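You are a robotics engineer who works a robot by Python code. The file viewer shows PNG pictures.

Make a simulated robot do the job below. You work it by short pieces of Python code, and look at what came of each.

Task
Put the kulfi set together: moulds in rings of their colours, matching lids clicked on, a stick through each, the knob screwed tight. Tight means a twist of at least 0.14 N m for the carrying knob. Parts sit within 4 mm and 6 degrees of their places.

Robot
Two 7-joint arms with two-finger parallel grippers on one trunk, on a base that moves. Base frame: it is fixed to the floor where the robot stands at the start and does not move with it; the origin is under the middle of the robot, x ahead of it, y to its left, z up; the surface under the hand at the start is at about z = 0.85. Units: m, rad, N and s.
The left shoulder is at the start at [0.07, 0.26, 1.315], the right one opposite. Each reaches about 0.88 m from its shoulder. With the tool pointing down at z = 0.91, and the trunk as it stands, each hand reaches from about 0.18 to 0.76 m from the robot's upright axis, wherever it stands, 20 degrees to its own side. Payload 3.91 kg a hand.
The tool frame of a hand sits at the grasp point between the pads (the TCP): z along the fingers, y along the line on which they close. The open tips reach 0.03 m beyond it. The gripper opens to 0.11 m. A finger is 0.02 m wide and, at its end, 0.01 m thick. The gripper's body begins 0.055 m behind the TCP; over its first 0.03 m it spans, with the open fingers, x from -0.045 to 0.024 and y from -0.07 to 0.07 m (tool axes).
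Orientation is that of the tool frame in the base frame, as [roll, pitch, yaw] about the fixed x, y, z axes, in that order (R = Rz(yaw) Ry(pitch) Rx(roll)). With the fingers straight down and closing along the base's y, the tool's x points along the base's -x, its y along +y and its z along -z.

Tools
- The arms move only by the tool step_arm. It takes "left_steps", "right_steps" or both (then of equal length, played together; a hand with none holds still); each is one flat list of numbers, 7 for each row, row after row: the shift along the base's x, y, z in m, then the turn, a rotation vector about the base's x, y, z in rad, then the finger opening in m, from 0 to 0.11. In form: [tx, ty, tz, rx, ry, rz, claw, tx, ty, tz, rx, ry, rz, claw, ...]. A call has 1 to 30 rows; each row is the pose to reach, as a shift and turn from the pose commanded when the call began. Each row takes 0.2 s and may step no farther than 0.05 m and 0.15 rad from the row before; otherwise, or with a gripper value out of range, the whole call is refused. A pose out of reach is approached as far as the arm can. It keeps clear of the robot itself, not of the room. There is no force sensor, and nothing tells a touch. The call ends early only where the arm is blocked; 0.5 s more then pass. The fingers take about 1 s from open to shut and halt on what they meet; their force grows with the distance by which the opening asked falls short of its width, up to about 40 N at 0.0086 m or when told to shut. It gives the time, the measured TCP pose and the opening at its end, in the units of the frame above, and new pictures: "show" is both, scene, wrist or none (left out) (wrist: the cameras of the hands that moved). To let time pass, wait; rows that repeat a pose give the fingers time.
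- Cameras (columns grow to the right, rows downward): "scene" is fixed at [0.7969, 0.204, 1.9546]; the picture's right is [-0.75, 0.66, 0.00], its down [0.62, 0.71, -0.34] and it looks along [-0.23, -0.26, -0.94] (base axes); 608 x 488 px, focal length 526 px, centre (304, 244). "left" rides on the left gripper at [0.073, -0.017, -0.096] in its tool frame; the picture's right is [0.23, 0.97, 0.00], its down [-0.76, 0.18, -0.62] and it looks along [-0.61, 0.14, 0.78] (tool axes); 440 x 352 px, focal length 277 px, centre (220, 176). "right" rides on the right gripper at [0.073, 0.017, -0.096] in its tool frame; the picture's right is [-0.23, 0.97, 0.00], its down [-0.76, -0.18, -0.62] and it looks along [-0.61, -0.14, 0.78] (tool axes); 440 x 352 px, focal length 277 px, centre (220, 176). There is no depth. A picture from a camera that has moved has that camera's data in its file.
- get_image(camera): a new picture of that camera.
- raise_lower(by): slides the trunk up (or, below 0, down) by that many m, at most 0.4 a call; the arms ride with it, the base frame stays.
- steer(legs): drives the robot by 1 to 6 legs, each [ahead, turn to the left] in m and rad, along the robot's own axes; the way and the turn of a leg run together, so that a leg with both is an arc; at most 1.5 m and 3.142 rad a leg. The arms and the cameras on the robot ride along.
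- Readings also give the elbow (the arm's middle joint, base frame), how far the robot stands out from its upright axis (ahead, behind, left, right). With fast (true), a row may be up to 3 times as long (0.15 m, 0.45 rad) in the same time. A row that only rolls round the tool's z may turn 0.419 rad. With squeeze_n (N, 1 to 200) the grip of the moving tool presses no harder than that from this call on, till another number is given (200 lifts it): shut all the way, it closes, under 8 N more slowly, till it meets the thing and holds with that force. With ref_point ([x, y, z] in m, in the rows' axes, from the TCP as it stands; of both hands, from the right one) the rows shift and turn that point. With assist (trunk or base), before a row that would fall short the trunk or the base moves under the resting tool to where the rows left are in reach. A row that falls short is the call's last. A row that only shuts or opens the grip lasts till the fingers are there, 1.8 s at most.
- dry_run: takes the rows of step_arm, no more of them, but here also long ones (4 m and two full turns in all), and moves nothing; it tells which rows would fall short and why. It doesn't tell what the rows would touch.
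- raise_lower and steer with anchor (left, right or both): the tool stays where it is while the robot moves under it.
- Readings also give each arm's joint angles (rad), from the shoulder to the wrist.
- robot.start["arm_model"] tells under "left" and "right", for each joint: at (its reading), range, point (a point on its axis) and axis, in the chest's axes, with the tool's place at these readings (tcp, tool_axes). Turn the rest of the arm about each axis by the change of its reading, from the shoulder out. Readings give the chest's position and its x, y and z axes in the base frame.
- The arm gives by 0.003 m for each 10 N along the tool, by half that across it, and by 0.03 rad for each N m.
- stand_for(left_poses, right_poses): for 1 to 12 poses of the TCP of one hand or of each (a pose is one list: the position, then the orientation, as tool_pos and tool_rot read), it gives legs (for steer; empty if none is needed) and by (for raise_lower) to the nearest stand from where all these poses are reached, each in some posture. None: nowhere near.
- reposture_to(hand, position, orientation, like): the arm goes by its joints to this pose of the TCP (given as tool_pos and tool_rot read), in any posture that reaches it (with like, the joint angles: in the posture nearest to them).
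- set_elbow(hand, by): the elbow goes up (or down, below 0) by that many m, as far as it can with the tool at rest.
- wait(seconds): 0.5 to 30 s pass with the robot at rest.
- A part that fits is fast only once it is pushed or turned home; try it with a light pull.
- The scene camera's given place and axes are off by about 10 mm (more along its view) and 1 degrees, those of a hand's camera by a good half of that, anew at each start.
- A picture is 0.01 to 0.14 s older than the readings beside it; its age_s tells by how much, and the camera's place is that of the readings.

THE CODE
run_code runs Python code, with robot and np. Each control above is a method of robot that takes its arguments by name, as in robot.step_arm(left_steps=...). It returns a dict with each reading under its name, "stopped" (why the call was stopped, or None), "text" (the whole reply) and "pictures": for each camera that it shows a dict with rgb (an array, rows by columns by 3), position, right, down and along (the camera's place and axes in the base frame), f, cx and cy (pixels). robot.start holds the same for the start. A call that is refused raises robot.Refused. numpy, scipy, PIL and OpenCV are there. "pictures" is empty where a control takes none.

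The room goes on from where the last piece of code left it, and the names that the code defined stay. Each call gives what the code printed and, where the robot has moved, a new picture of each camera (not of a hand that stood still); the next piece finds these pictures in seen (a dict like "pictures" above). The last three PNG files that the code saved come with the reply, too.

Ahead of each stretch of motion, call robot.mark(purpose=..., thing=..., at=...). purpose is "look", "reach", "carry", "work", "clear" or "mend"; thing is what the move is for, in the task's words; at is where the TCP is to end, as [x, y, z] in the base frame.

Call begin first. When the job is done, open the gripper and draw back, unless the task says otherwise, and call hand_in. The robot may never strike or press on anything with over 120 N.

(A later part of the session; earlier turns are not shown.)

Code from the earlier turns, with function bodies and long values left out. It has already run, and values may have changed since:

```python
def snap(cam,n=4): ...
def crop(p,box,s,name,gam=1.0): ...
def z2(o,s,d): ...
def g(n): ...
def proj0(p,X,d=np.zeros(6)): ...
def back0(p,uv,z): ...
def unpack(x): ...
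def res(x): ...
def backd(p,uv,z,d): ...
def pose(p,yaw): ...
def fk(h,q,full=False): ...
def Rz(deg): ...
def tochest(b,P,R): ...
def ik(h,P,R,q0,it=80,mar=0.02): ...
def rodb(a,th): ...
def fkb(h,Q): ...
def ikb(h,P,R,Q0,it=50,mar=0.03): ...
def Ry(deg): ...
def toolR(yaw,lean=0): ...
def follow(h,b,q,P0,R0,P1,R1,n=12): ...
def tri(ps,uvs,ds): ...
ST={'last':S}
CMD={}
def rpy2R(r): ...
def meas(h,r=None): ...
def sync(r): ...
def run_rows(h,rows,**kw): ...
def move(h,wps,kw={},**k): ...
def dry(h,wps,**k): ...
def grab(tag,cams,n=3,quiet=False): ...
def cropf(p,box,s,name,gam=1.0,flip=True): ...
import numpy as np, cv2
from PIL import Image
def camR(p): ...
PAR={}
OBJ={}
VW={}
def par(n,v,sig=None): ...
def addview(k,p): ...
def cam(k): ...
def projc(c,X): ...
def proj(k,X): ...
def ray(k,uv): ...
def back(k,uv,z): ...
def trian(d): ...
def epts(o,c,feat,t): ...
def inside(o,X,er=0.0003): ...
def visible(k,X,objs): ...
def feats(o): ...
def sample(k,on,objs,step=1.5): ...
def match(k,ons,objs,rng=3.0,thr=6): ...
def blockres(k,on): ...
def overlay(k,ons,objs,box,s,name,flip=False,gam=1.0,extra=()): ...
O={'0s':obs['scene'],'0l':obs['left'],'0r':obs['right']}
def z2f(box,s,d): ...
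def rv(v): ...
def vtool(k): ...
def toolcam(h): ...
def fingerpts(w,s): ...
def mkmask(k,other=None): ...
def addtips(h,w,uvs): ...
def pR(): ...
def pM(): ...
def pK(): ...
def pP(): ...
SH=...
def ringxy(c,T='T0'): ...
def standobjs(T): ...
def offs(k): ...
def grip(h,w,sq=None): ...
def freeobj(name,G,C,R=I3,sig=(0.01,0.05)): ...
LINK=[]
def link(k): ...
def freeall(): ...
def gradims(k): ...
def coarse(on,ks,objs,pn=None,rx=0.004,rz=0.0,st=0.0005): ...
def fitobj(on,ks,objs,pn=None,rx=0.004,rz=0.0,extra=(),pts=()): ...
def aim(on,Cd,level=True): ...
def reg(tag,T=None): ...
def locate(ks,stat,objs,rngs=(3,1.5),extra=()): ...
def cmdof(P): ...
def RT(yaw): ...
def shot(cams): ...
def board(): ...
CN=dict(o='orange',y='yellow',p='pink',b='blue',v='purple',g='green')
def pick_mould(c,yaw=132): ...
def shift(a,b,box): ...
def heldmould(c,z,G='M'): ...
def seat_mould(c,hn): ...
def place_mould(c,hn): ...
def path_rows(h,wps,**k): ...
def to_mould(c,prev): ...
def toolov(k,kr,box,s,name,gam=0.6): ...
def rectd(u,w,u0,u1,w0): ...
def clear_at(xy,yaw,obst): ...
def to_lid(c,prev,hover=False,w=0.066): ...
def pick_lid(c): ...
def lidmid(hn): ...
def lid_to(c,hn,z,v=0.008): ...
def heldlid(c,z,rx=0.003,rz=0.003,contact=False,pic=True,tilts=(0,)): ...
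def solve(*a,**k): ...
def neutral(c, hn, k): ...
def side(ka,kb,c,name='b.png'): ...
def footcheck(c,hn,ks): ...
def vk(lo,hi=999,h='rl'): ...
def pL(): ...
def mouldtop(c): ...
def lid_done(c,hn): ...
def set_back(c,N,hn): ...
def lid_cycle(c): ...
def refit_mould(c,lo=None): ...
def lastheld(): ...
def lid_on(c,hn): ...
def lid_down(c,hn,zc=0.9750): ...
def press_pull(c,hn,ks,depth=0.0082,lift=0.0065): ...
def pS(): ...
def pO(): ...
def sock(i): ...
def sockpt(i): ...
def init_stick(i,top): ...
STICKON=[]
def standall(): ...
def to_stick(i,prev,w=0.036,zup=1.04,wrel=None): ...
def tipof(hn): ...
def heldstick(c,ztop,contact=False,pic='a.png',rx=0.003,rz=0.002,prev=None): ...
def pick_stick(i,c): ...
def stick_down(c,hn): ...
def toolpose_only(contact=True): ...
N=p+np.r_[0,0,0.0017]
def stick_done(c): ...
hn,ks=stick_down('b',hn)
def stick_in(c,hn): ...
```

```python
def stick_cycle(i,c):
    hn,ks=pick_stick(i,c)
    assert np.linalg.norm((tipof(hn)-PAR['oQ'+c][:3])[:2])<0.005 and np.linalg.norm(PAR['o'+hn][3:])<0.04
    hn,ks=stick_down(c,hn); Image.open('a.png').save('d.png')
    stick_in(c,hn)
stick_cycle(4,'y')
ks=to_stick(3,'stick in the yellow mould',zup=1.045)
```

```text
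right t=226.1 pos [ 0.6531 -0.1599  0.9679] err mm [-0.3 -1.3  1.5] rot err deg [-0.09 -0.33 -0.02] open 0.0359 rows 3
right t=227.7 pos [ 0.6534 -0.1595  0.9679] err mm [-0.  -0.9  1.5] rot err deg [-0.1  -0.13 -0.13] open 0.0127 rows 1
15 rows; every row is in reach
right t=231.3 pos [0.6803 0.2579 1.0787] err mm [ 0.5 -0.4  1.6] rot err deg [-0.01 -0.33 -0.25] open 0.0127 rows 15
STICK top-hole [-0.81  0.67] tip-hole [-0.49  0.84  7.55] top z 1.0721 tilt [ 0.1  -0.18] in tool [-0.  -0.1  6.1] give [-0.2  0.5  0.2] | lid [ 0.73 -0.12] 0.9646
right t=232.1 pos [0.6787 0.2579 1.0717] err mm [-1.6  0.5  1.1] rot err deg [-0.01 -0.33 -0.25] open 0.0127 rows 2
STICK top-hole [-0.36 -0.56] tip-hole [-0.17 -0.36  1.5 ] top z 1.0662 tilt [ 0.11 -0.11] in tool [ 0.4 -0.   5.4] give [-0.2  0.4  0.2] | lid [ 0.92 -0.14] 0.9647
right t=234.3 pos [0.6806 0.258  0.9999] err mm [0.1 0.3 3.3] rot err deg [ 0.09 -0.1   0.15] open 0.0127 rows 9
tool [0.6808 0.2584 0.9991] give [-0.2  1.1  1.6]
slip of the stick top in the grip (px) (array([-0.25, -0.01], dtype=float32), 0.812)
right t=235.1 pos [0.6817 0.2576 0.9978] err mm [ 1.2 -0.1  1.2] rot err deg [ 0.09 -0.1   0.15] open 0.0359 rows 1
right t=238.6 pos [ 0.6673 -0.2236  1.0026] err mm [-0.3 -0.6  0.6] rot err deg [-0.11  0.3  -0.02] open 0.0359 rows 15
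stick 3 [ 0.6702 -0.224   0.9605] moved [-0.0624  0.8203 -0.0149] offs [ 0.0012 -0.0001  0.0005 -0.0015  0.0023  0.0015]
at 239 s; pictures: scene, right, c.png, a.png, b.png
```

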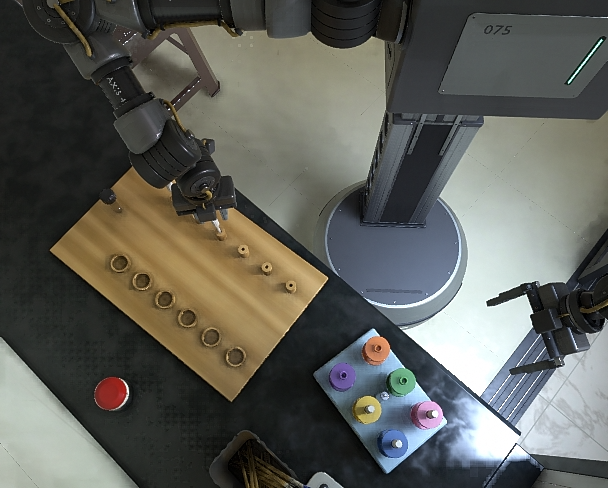

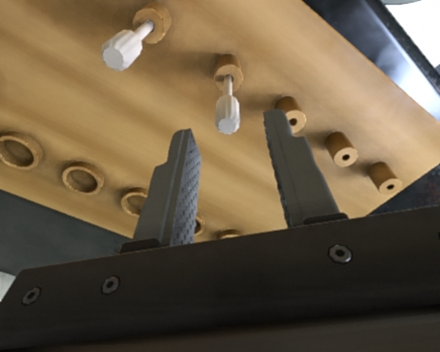

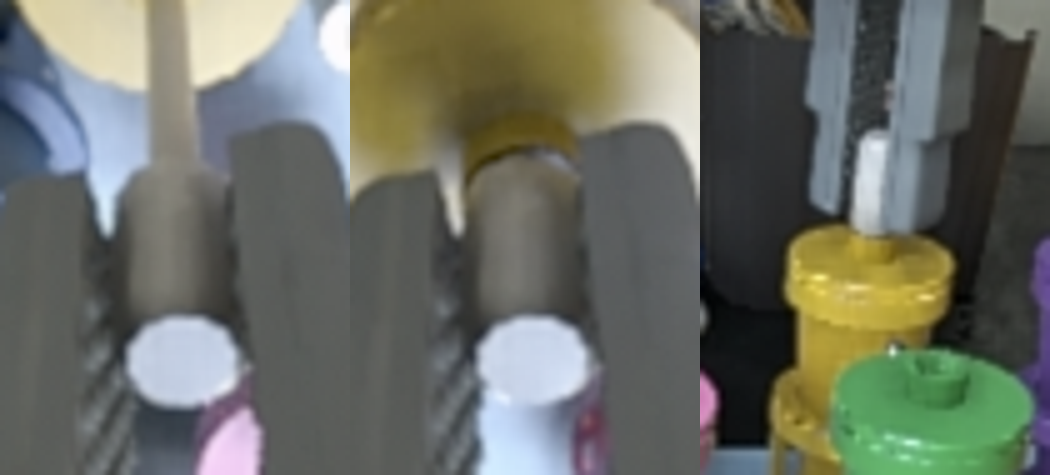

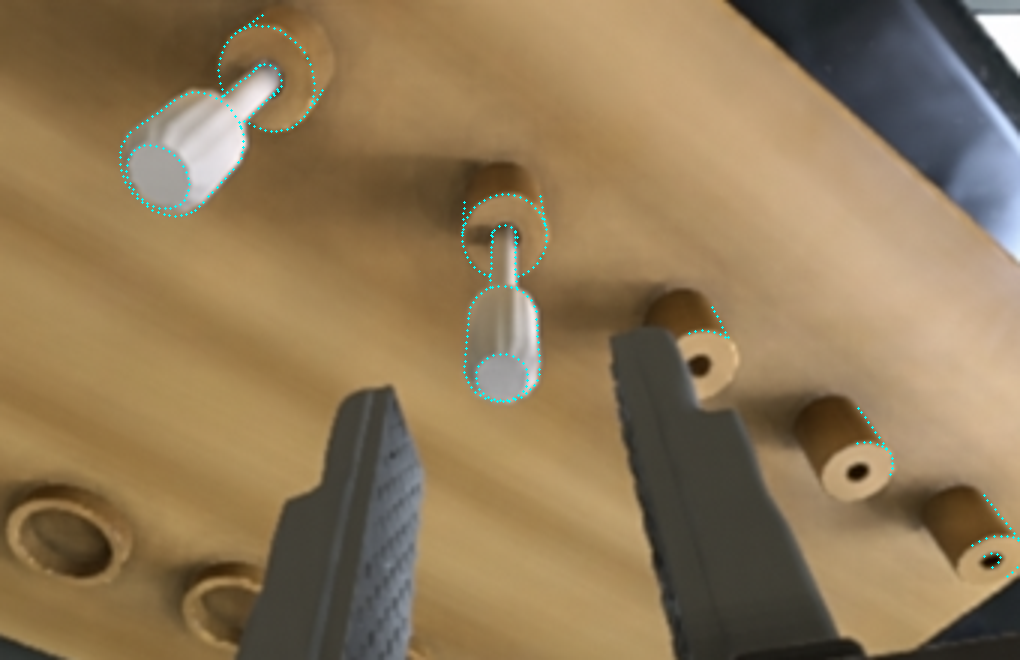

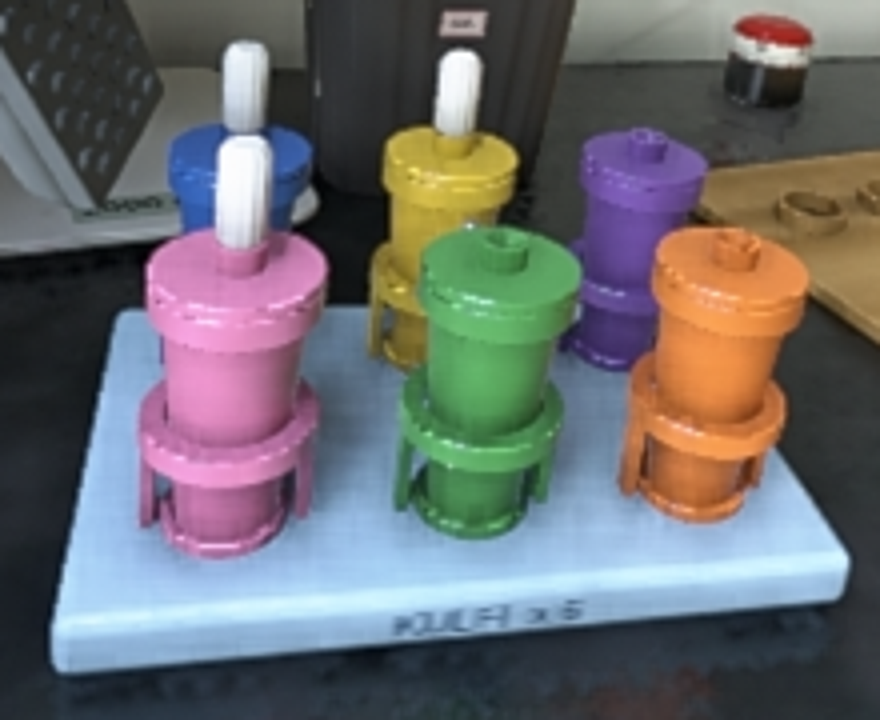

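```python
stick_cycle(3,'g')
ks=to_stick(2,'stick in the green mould',zup=1.045)
```

```text
right t=239.5 pos [ 0.6656 -0.2234  0.9662] err mm [-1.4 -0.4 -0.1] rot err deg [-0.01  0.24  0.1 ] open 0.0359 rows 3
right t=241.1 pos [ 0.6667 -0.2243  0.9682] err mm [-0.3 -1.3  1.9] rot err deg [-0.05  0.39  0.1 ] open 0.0129 rows 1
17 rows; every row is in reach
right t=244.9 pos [0.5946 0.2643 1.078 ] err mm [-1.3  0.7  0.9] rot err deg [ 0.01 -0.09  0.21] open 0.0129 rows 17
STICK top-hole [-0.51  1.48] tip-hole [-0.65  1.77  7.59] top z 1.0719 tilt [0.17 0.09] in tool [-0.2 -0.3  6.4] give [-0.   0.4  0.2] | lid [ 0.54 -0.77] 0.9643
right t=245.8 pos [0.5956 0.2614 1.0717] err mm [-1.  -0.4  1.2] rot err deg [ 0.01 -0.09  0.21] open 0.0129 rows 2
STICK top-hole [-0.15 -0.68] tip-hole [-0.33 -0.39  0.97] top z 1.0654 tilt [0.16 0.11] in tool [-0.3 -0.3  6.4] give [-0.3  0.   0.4] | lid [ 0.57 -0.76] 0.9644
right t=247.8 pos [0.5968 0.2626 0.9975] err mm [-0.   0.4  0.9] rot err deg [ 0.01 -0.09  0.09] open 0.0129 rows 9
tool [0.5972 0.2626 0.9984] give [-0.2  0.8  0.9]
slip of the stick top in the grip (px) (array([-0.03,  0.08], dtype=float32), 0.982)
right t=248.5 pos [0.5978 0.2621 0.9971] err mm [ 1.  -0.1  0.5] rot err deg [ 0.01 -0.09  0.09] open 0.0359 rows 1
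right t=252.5 pos [ 0.6809 -0.2892  1.0026] err mm [-0.5 -1.6  0.6] rot err deg [0.2  0.04 0.21] open 0.0359 rows 17
stick 2 [ 0.6841 -0.2886  0.9604] moved [-0.2836  0.7512 -1.1046] offs [ 0.0004 -0.0007  0.0011  0.0019  0.0005  0.0036]
at 253 s; pictures: scene, right, c.png, a.png, b.png
```

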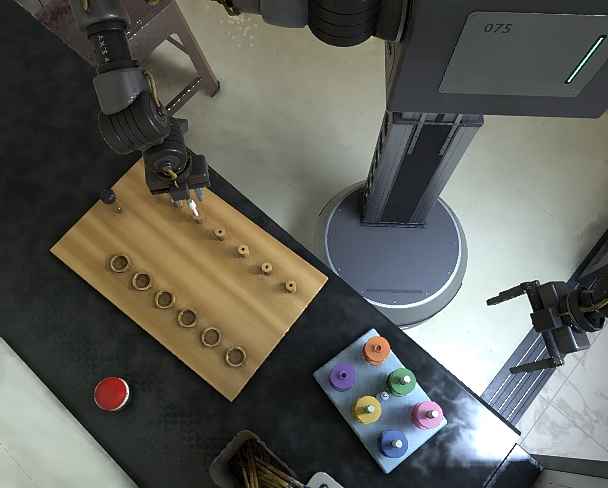

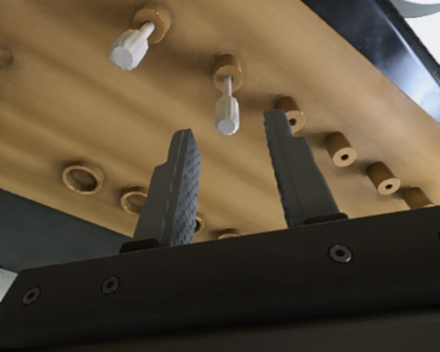

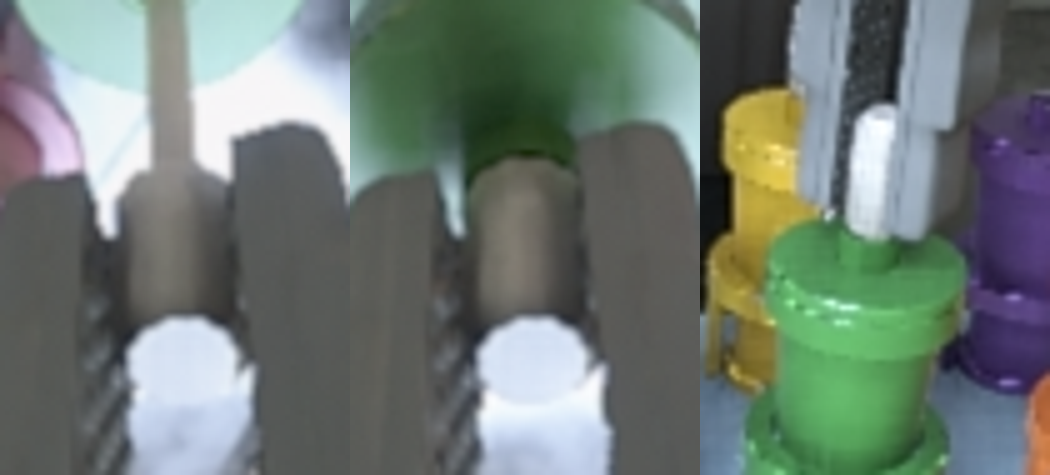

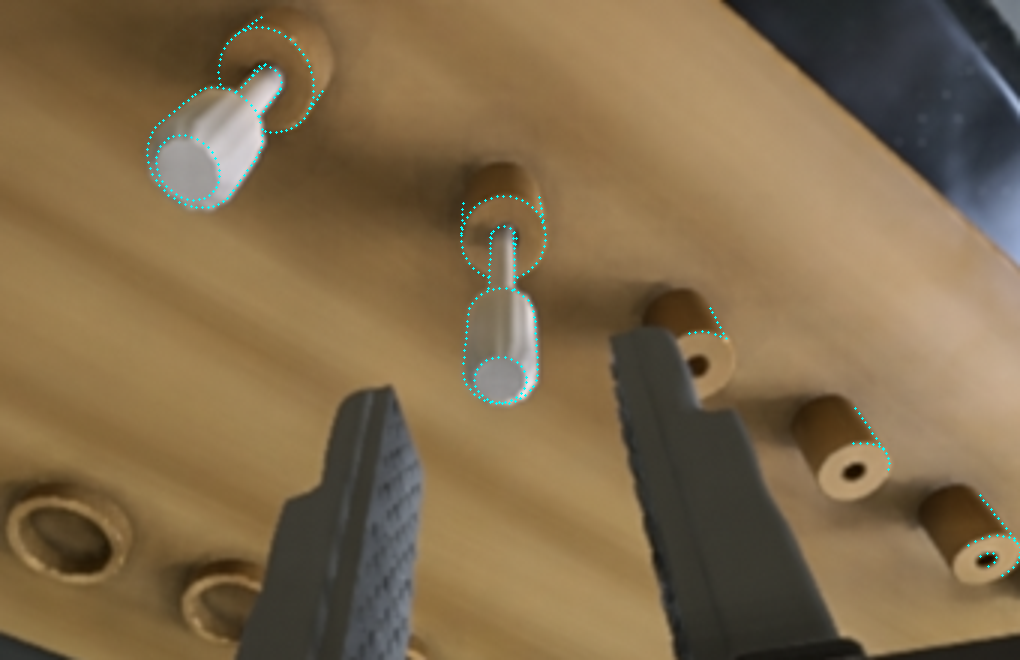

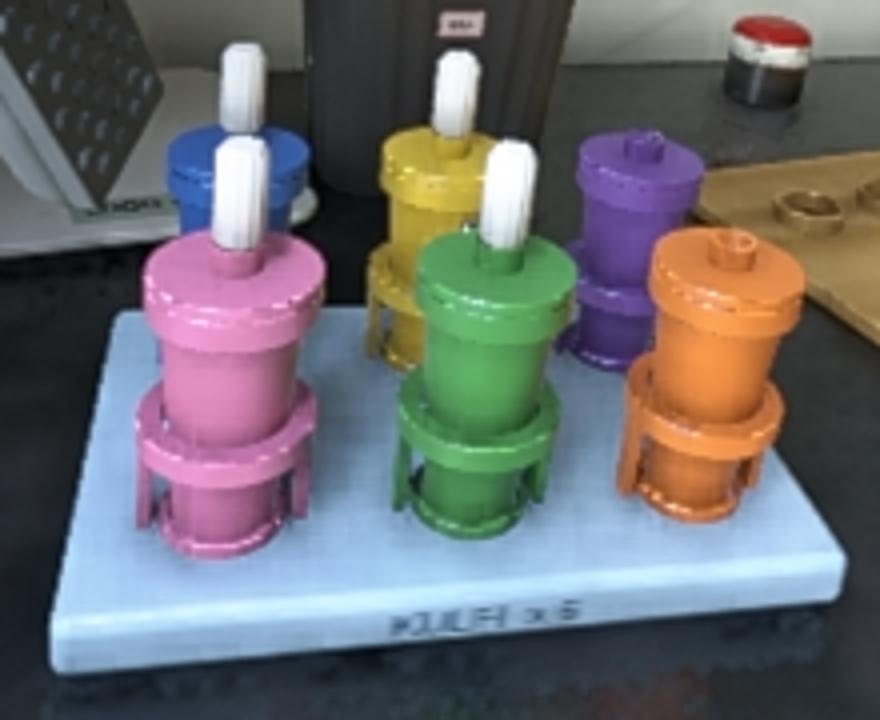

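```python
stick_cycle(2,'o')
ks=to_stick(1,'stick in the orange mould',zup=1.045)
```

```text
right t=253.8 pos [ 0.681  -0.2887  0.9674] err mm [-0.1 -1.4  1.4] rot err deg [0.2  0.04 0.21] open 0.0359 rows 3
right t=255.4 pos [ 0.6815 -0.289   0.9676] err mm [ 0.4 -1.7  1.6] rot err deg [-0.02 -0.11  0.04] open 0.0128 rows 1
17 rows; every row is in reach
right t=259.2 pos [0.5906 0.1864 1.0789] err mm [-0.5 -2.3  1.8] rot err deg [ 0.14  0.02 -0.08] open 0.0128 rows 17
STICK top-hole [0.03 0.22] tip-hole [-0.13  0.39  8.4 ] top z 1.0728 tilt [0.1  0.09] in tool [ 0.5 -0.2  5.7] give [ 0.1 -0.1  0.5] | lid [ 0.63 -0.61] 0.9644
right t=260.0 pos [0.5903 0.1864 1.072 ] err mm [-1.1 -1.6  2.3] rot err deg [ 0.05 -0.05 -0.08] open 0.0128 rows 2
STICK top-hole [ 0.09 -0.41] tip-hole [ 0.01 -0.4   1.19] top z 1.0655 tilt [0.   0.04] in tool [ 0.5 -0.2  5.7] give [-0.   0.   0.6] | lid [ 0.67 -0.57] 0.9643
right t=262.1 pos [0.5917 0.1866 0.9985] err mm [ 0.3 -1.7  1.9] rot err deg [ 0.14  0.02 -0.19] open 0.0128 rows 9
tool [0.5921 0.1883 0.9979] give [0.2 0.3 0.4]
slip of the stick top in the grip (px) (array([0.08, 0.14], dtype=float32), 0.849)
right t=262.9 pos [0.5919 0.1866 0.9983] err mm [ 0.5 -1.7  1.7] rot err deg [ 0.14  0.02 -0.19] open 0.0360 rows 1
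right t=266.6 pos [ 0.6964 -0.3514  1.0024] err mm [1.3 0.8 0.4] rot err deg [-0.    0.03 -0.02] open 0.0360 rows 16
stick 1 [ 0.6935 -0.3509  0.9605] moved [ 0.2801  0.7808 -0.7946] offs [ 0.0016 -0.      0.0006 -0.001  -0.0011 -0.0002]
at 267 s; pictures: scene, right, c.png, a.png, b.png
```

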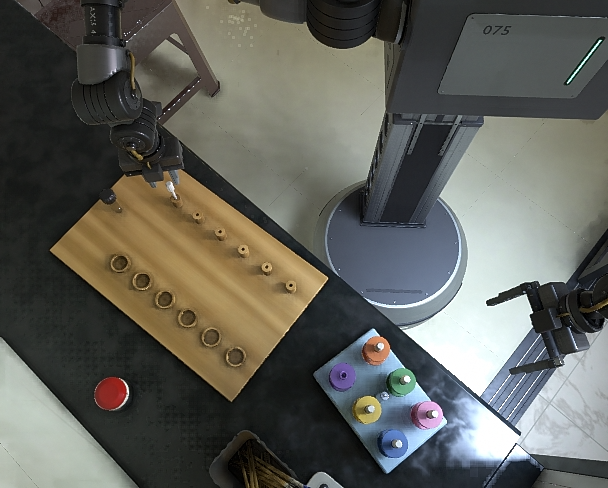

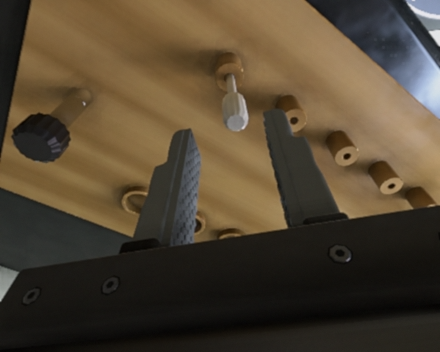

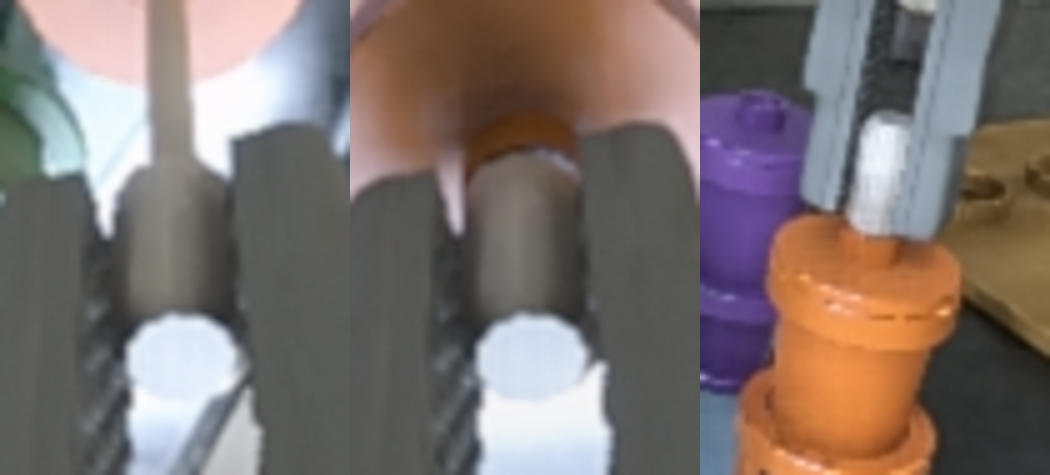

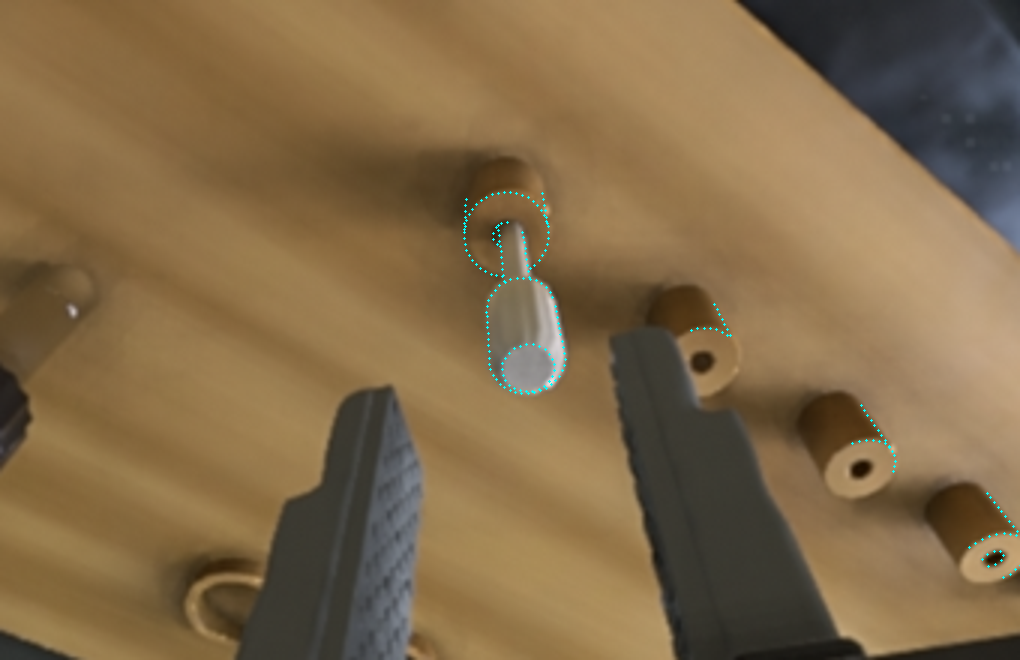

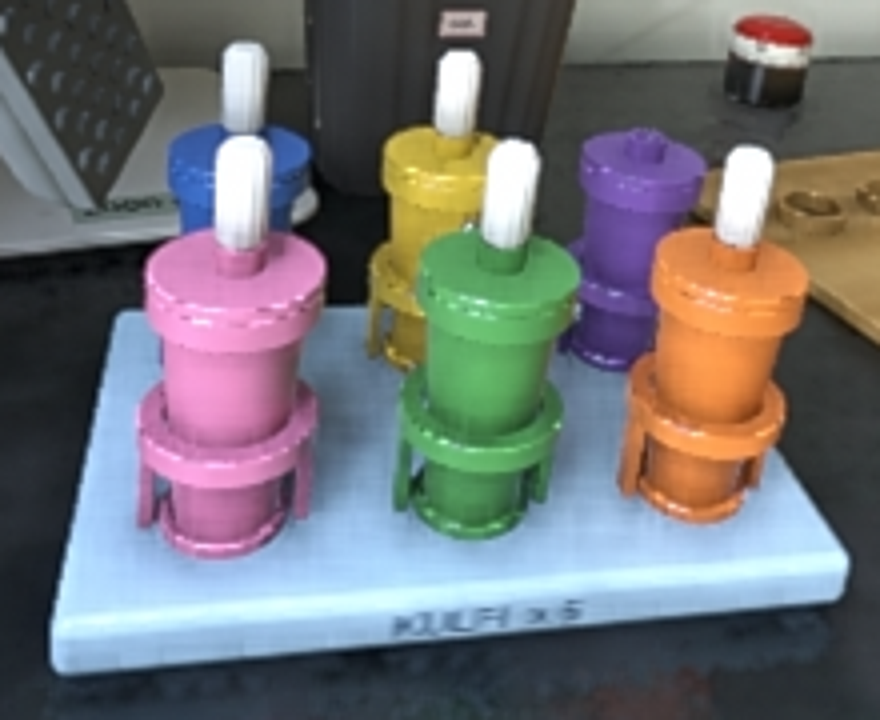

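```python
KV=ks[0]
stick_cycle(1,'v')
crop(VW[KV],(0,70,115,180),9,'a.png',0.55)
Image.fromarray(np.hstack([overlay('57r',[],[],(0,50,90,190),6,None,gam=0.55),overlay('35r',[],[],(0,170,90,310),6,None,gam=0.55)])).save('b.png')
```

```text
right t=267.6 pos [ 0.695  -0.3536  0.968 ] err mm [ 0.6 -1.4  1.7] rot err deg [-0.07 -0.08 -0.02] open 0.0360 rows 3
right t=269.1 pos [ 0.6948 -0.3531  0.9679] err mm [ 0.4 -0.9  1.6] rot err deg [-0.    0.03 -0.02] open 0.0133 rows 1
18 rows; every row is in reach
right t=273.1 pos [0.6756 0.1849 1.0789] err mm [0.6 1.6 1.8] rot err deg [-0.28  0.05 -0.42] open 0.0133 rows 18
STICK top-hole [0.17 0.2 ] tip-hole [-0.08  0.26  7.49] top z 1.0719 tilt [0.03 0.15] in tool [ 0.6 -0.2  6.4] give [ 0.4 -0.1  0.3] | lid [ 0.73 -0.65] 0.9645
right t=273.7 pos [0.6753 0.1809 1.0717] err mm [-0.1 -1.8  1.1] rot err deg [-0.11  0.04  0.27] open 0.0133 rows 2
STICK top-hole [ 0.81 -0.39] tip-hole [ 0.28 -0.5   0.74] top z 1.0652 tilt [-0.06  0.31] in tool [ 0.7 -0.3  6.5] give [ 0.5 -0.2  0.1] | lid [ 0.76 -0.74] 0.9644
right t=275.8 pos [0.6744 0.1823 0.9982] err mm [-0.6 -0.8  1.6] rot err deg [0.05 0.04 0.21] open 0.0133 rows 9
tool [0.6759 0.1829 0.9983] give [0.3 0.2 0.8]
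slip of the stick top in the grip (px) (array([-0.17, -0.17], dtype=float32), 0.91)
at 276 s; pictures: scene, right, c.png, a.png, b.png
```

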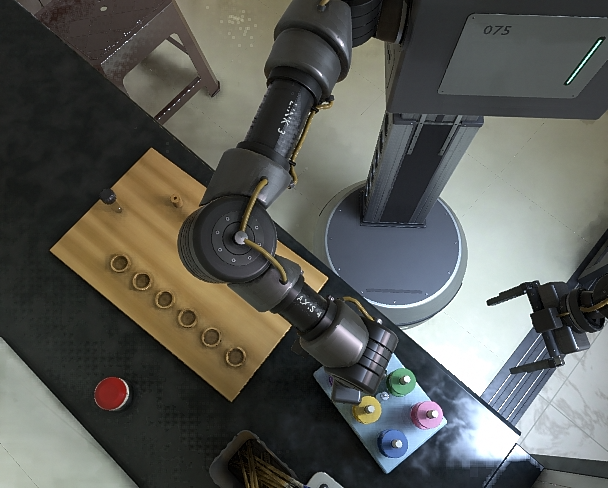

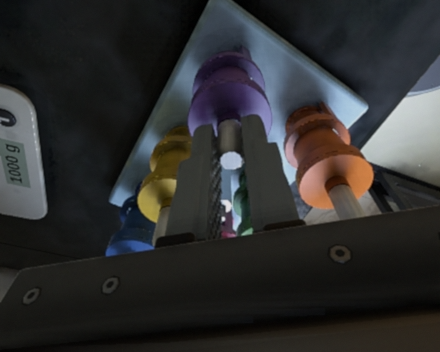

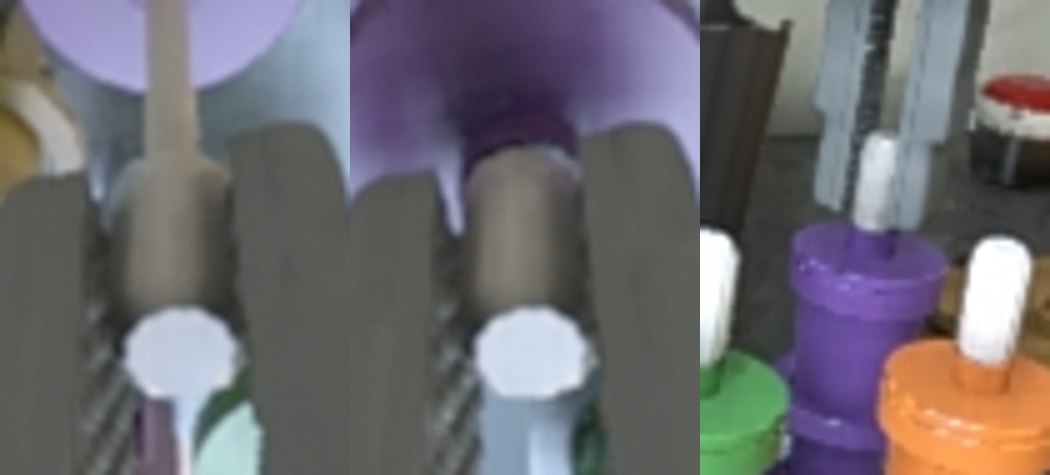

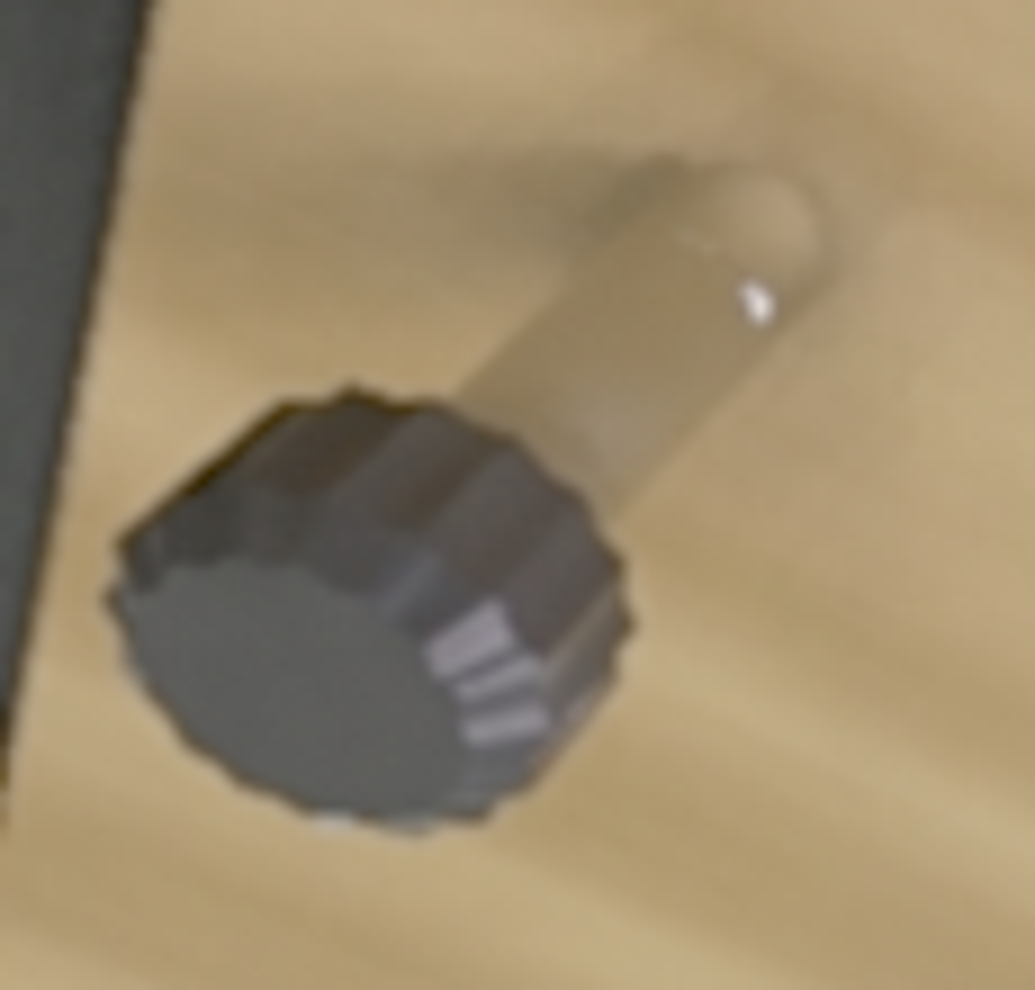

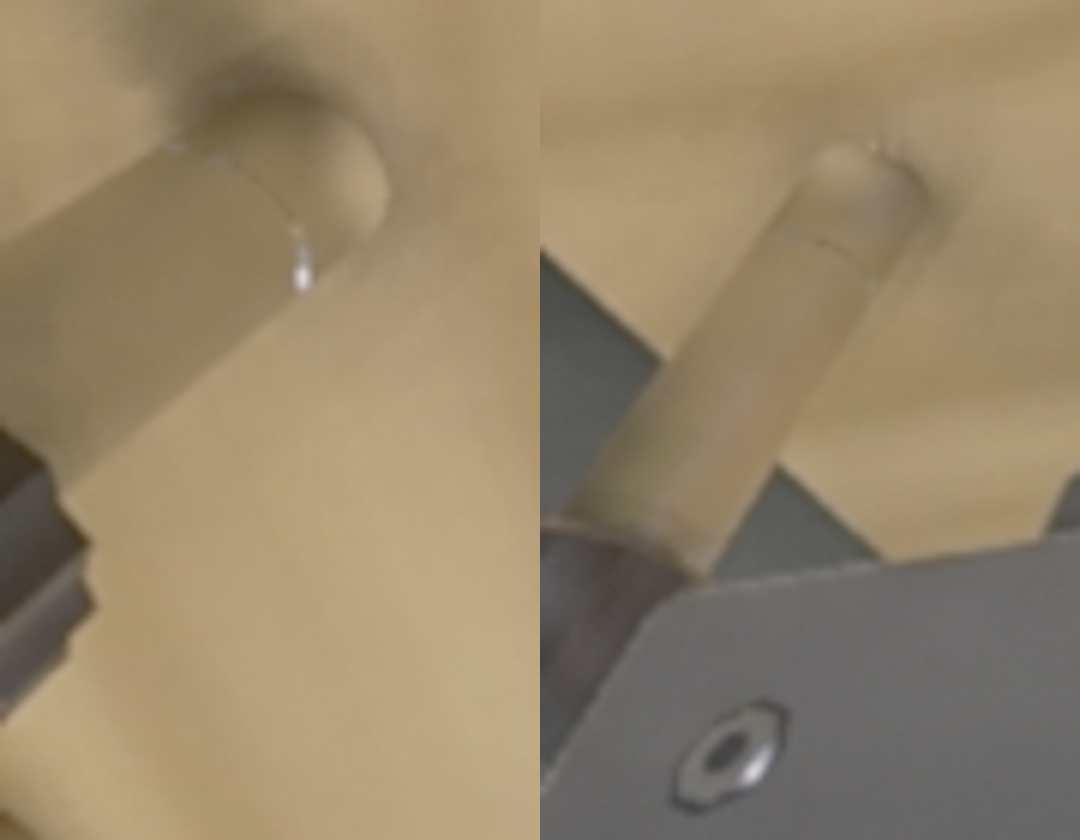

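```python
par('dK',[0.0118,0.004,0.0148,0.02,0.008,0.0795],[0.002,0.002,0.002,0.003,0.001,0.001])
def pK(): a0,ch,a,h,b,l=PAR['dK']; return [(0,0),(a0,0),(a,-ch),(a,-h),(b,-h),(b,-l),(0,-l)]
SH['K']=dict(prof=pK,circ=[1,2,3,5],sil=[(2,3),(4,5)],silonly=[2,3,5],d='dK')
top=trian({KV:(292/9,70+692/9),'0s':O['0s']['K'],'0r':O['0r']['K']}); print(top)
freeobj('K','K',np.r_[top[:2],0.939],sig=(0.003,0.001))
KK=[KV,'57r','35r','0r','0s']
coarse('K',KK,['K'],rx=0.003,rz=0.002)
for rng in (3,2,1.5):
    for k in KK: match(k,['K'],['K'],rng=rng,thr=3)
    sd=solve(['oK']+(['dK'] if rng<3 else []),keys=[(k,'K') for k in KK],pts=[],it=3)
print(PAR['oK'],PAR['dK']*1e3,sd)
a=overlay(KV,['K'],['K'],(0,70,115,180),7,None,gam=0.6); b=overlay('57r',['K'],['K'],(0,55,90,165),7,None,gam=0.6)
Image.fromarray(np.hstack([a,b])).save('a.png')
print(ST['last']['text'])
```

```text
[ 0.8081 -0.4262  0.9408]
[ 0.8088 -0.4264  0.9435  0.     -0.0001] [11.6188  4.2105 15.499  19.4445  7.9352 79.7216] {'oK': array([0.0002, 0.0001, 0.0003, 0.001 , 0.001 ]), 'dK': array([0.0002, 0.0004, 0.0001, 0.0003, 0.0001, 0.0006])}
time: 275.8
left_tool_pos: [0.417, 0.3211, 1.0759]
left_tool_rot: [3.139, 0.61, 2.648]
left_opening: 0.1101
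left_joint angles: [1.555, 0.529, -1.984, 2.049, -0.574, -0.258, 1.587]
left_elbow: [0.1099, 0.5293, 1.3817]
right_tool_pos: [0.6744, 0.1823, 0.9982]
right_tool_rot: [3.141, 0.001, -0.834]
right_opening: 0.0133
right_joint angles: [1.552, 0.442, -2.063, 1.58, -1.072, -0.021, 1.232]
right_elbow: [0.731, -0.0147, 1.3819]
right joints allow a turn about the tool's z of: [1.92, -4.363]
trunk travel left (down, up): [-0.912, 0.028]
robot x, y, heading: [0.1509, -0.0627, 0.831]
stands out: [0.591, 0.284, 0.501, 0.477]
chest position: [0.151, -0.0599, 1.4006]
chest axes: [[0.6748, 0.738, 0.0], [-0.738, 0.6748, -0.0001], [-0.0001, 0.0001, 1.0]]
at 276 s; pictures: a.png
```

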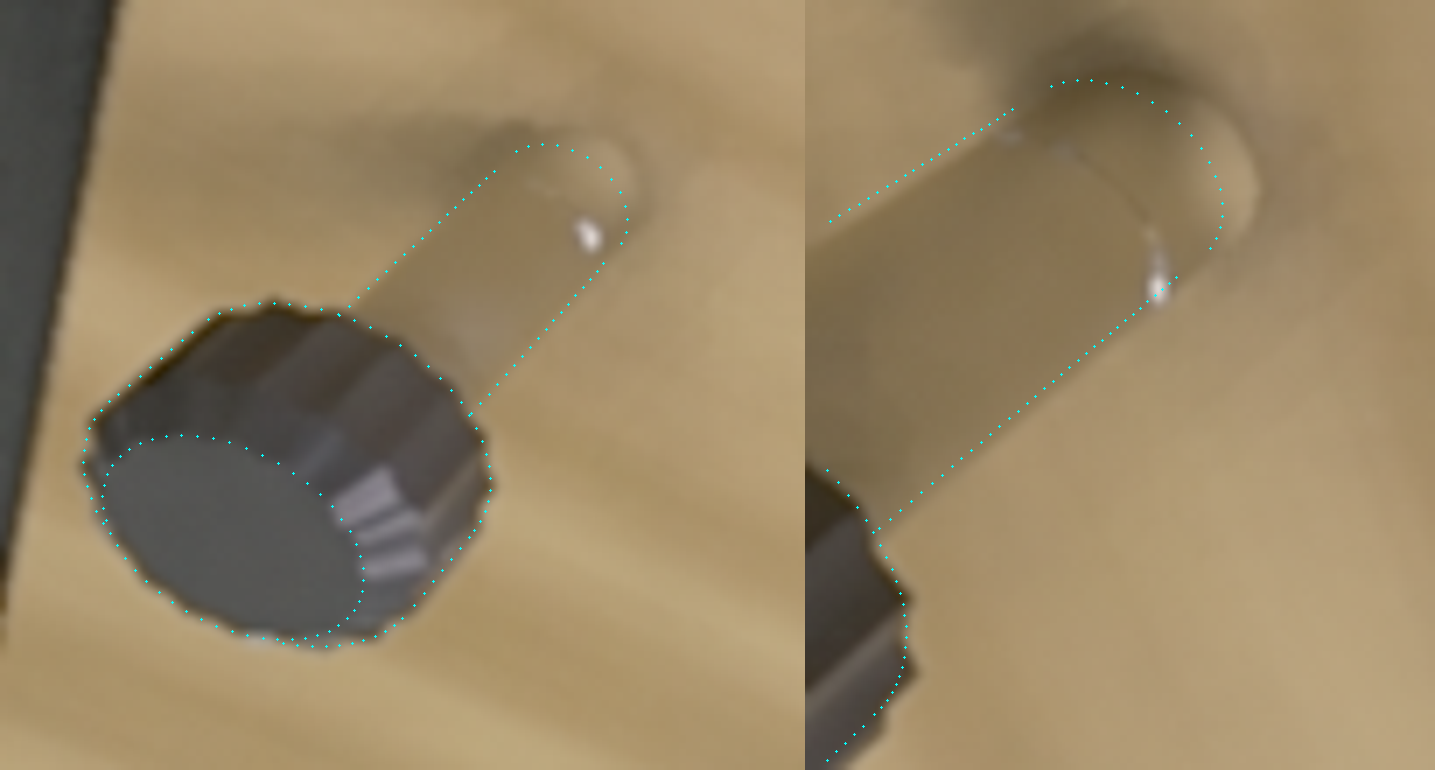

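```python
import inspect
print(PAR['oK'],PAR['dK'],KV)
print(LINK if len(str(LINK))<800 else len(LINK))
ps=grab('z0',['scene','left','right'],quiet=True)
crop(ps[0],(0,0,608,488),2,'a.png')
cropf(ps[1],(0,0,440,352),2.5,'b.png')
crop(ps[2],(0,0,440,352),2.5,'c.png')
print(ST['last']['text'])
```

```text
[ 0.8088 -0.4264  0.9435  0.     -0.0001] [0.0116 0.0042 0.0155 0.0194 0.0079 0.0797] 95r
152
time: 275.8
left_tool_pos: [0.417, 0.3211, 1.0759]
left_tool_rot: [3.139, 0.61, 2.648]
left_opening: 0.1101
left_joint angles: [1.555, 0.529, -1.984, 2.049, -0.574, -0.258, 1.587]
left_elbow: [0.1099, 0.5293, 1.3817]
right_tool_pos: [0.6744, 0.1823, 0.9982]
right_tool_rot: [3.141, 0.001, -0.834]
right_opening: 0.0133
right_joint angles: [1.552, 0.442, -2.063, 1.58, -1.072, -0.021, 1.232]
right_elbow: [0.731, -0.0147, 1.3819]
right joints allow a turn about the tool's z of: [1.92, -4.363]
trunk travel left (down, up): [-0.912, 0.028]
robot x, y, heading: [0.1509, -0.0627, 0.831]
stands out: [0.591, 0.284, 0.501, 0.477]
chest position: [0.151, -0.0599, 1.4006]
chest axes: [[0.6748, 0.738, 0.0], [-0.738, 0.6748, -0.0001], [-0.0001, 0.0001, 1.0]]
at 276 s; pictures: a.png, b.png, c.png
```

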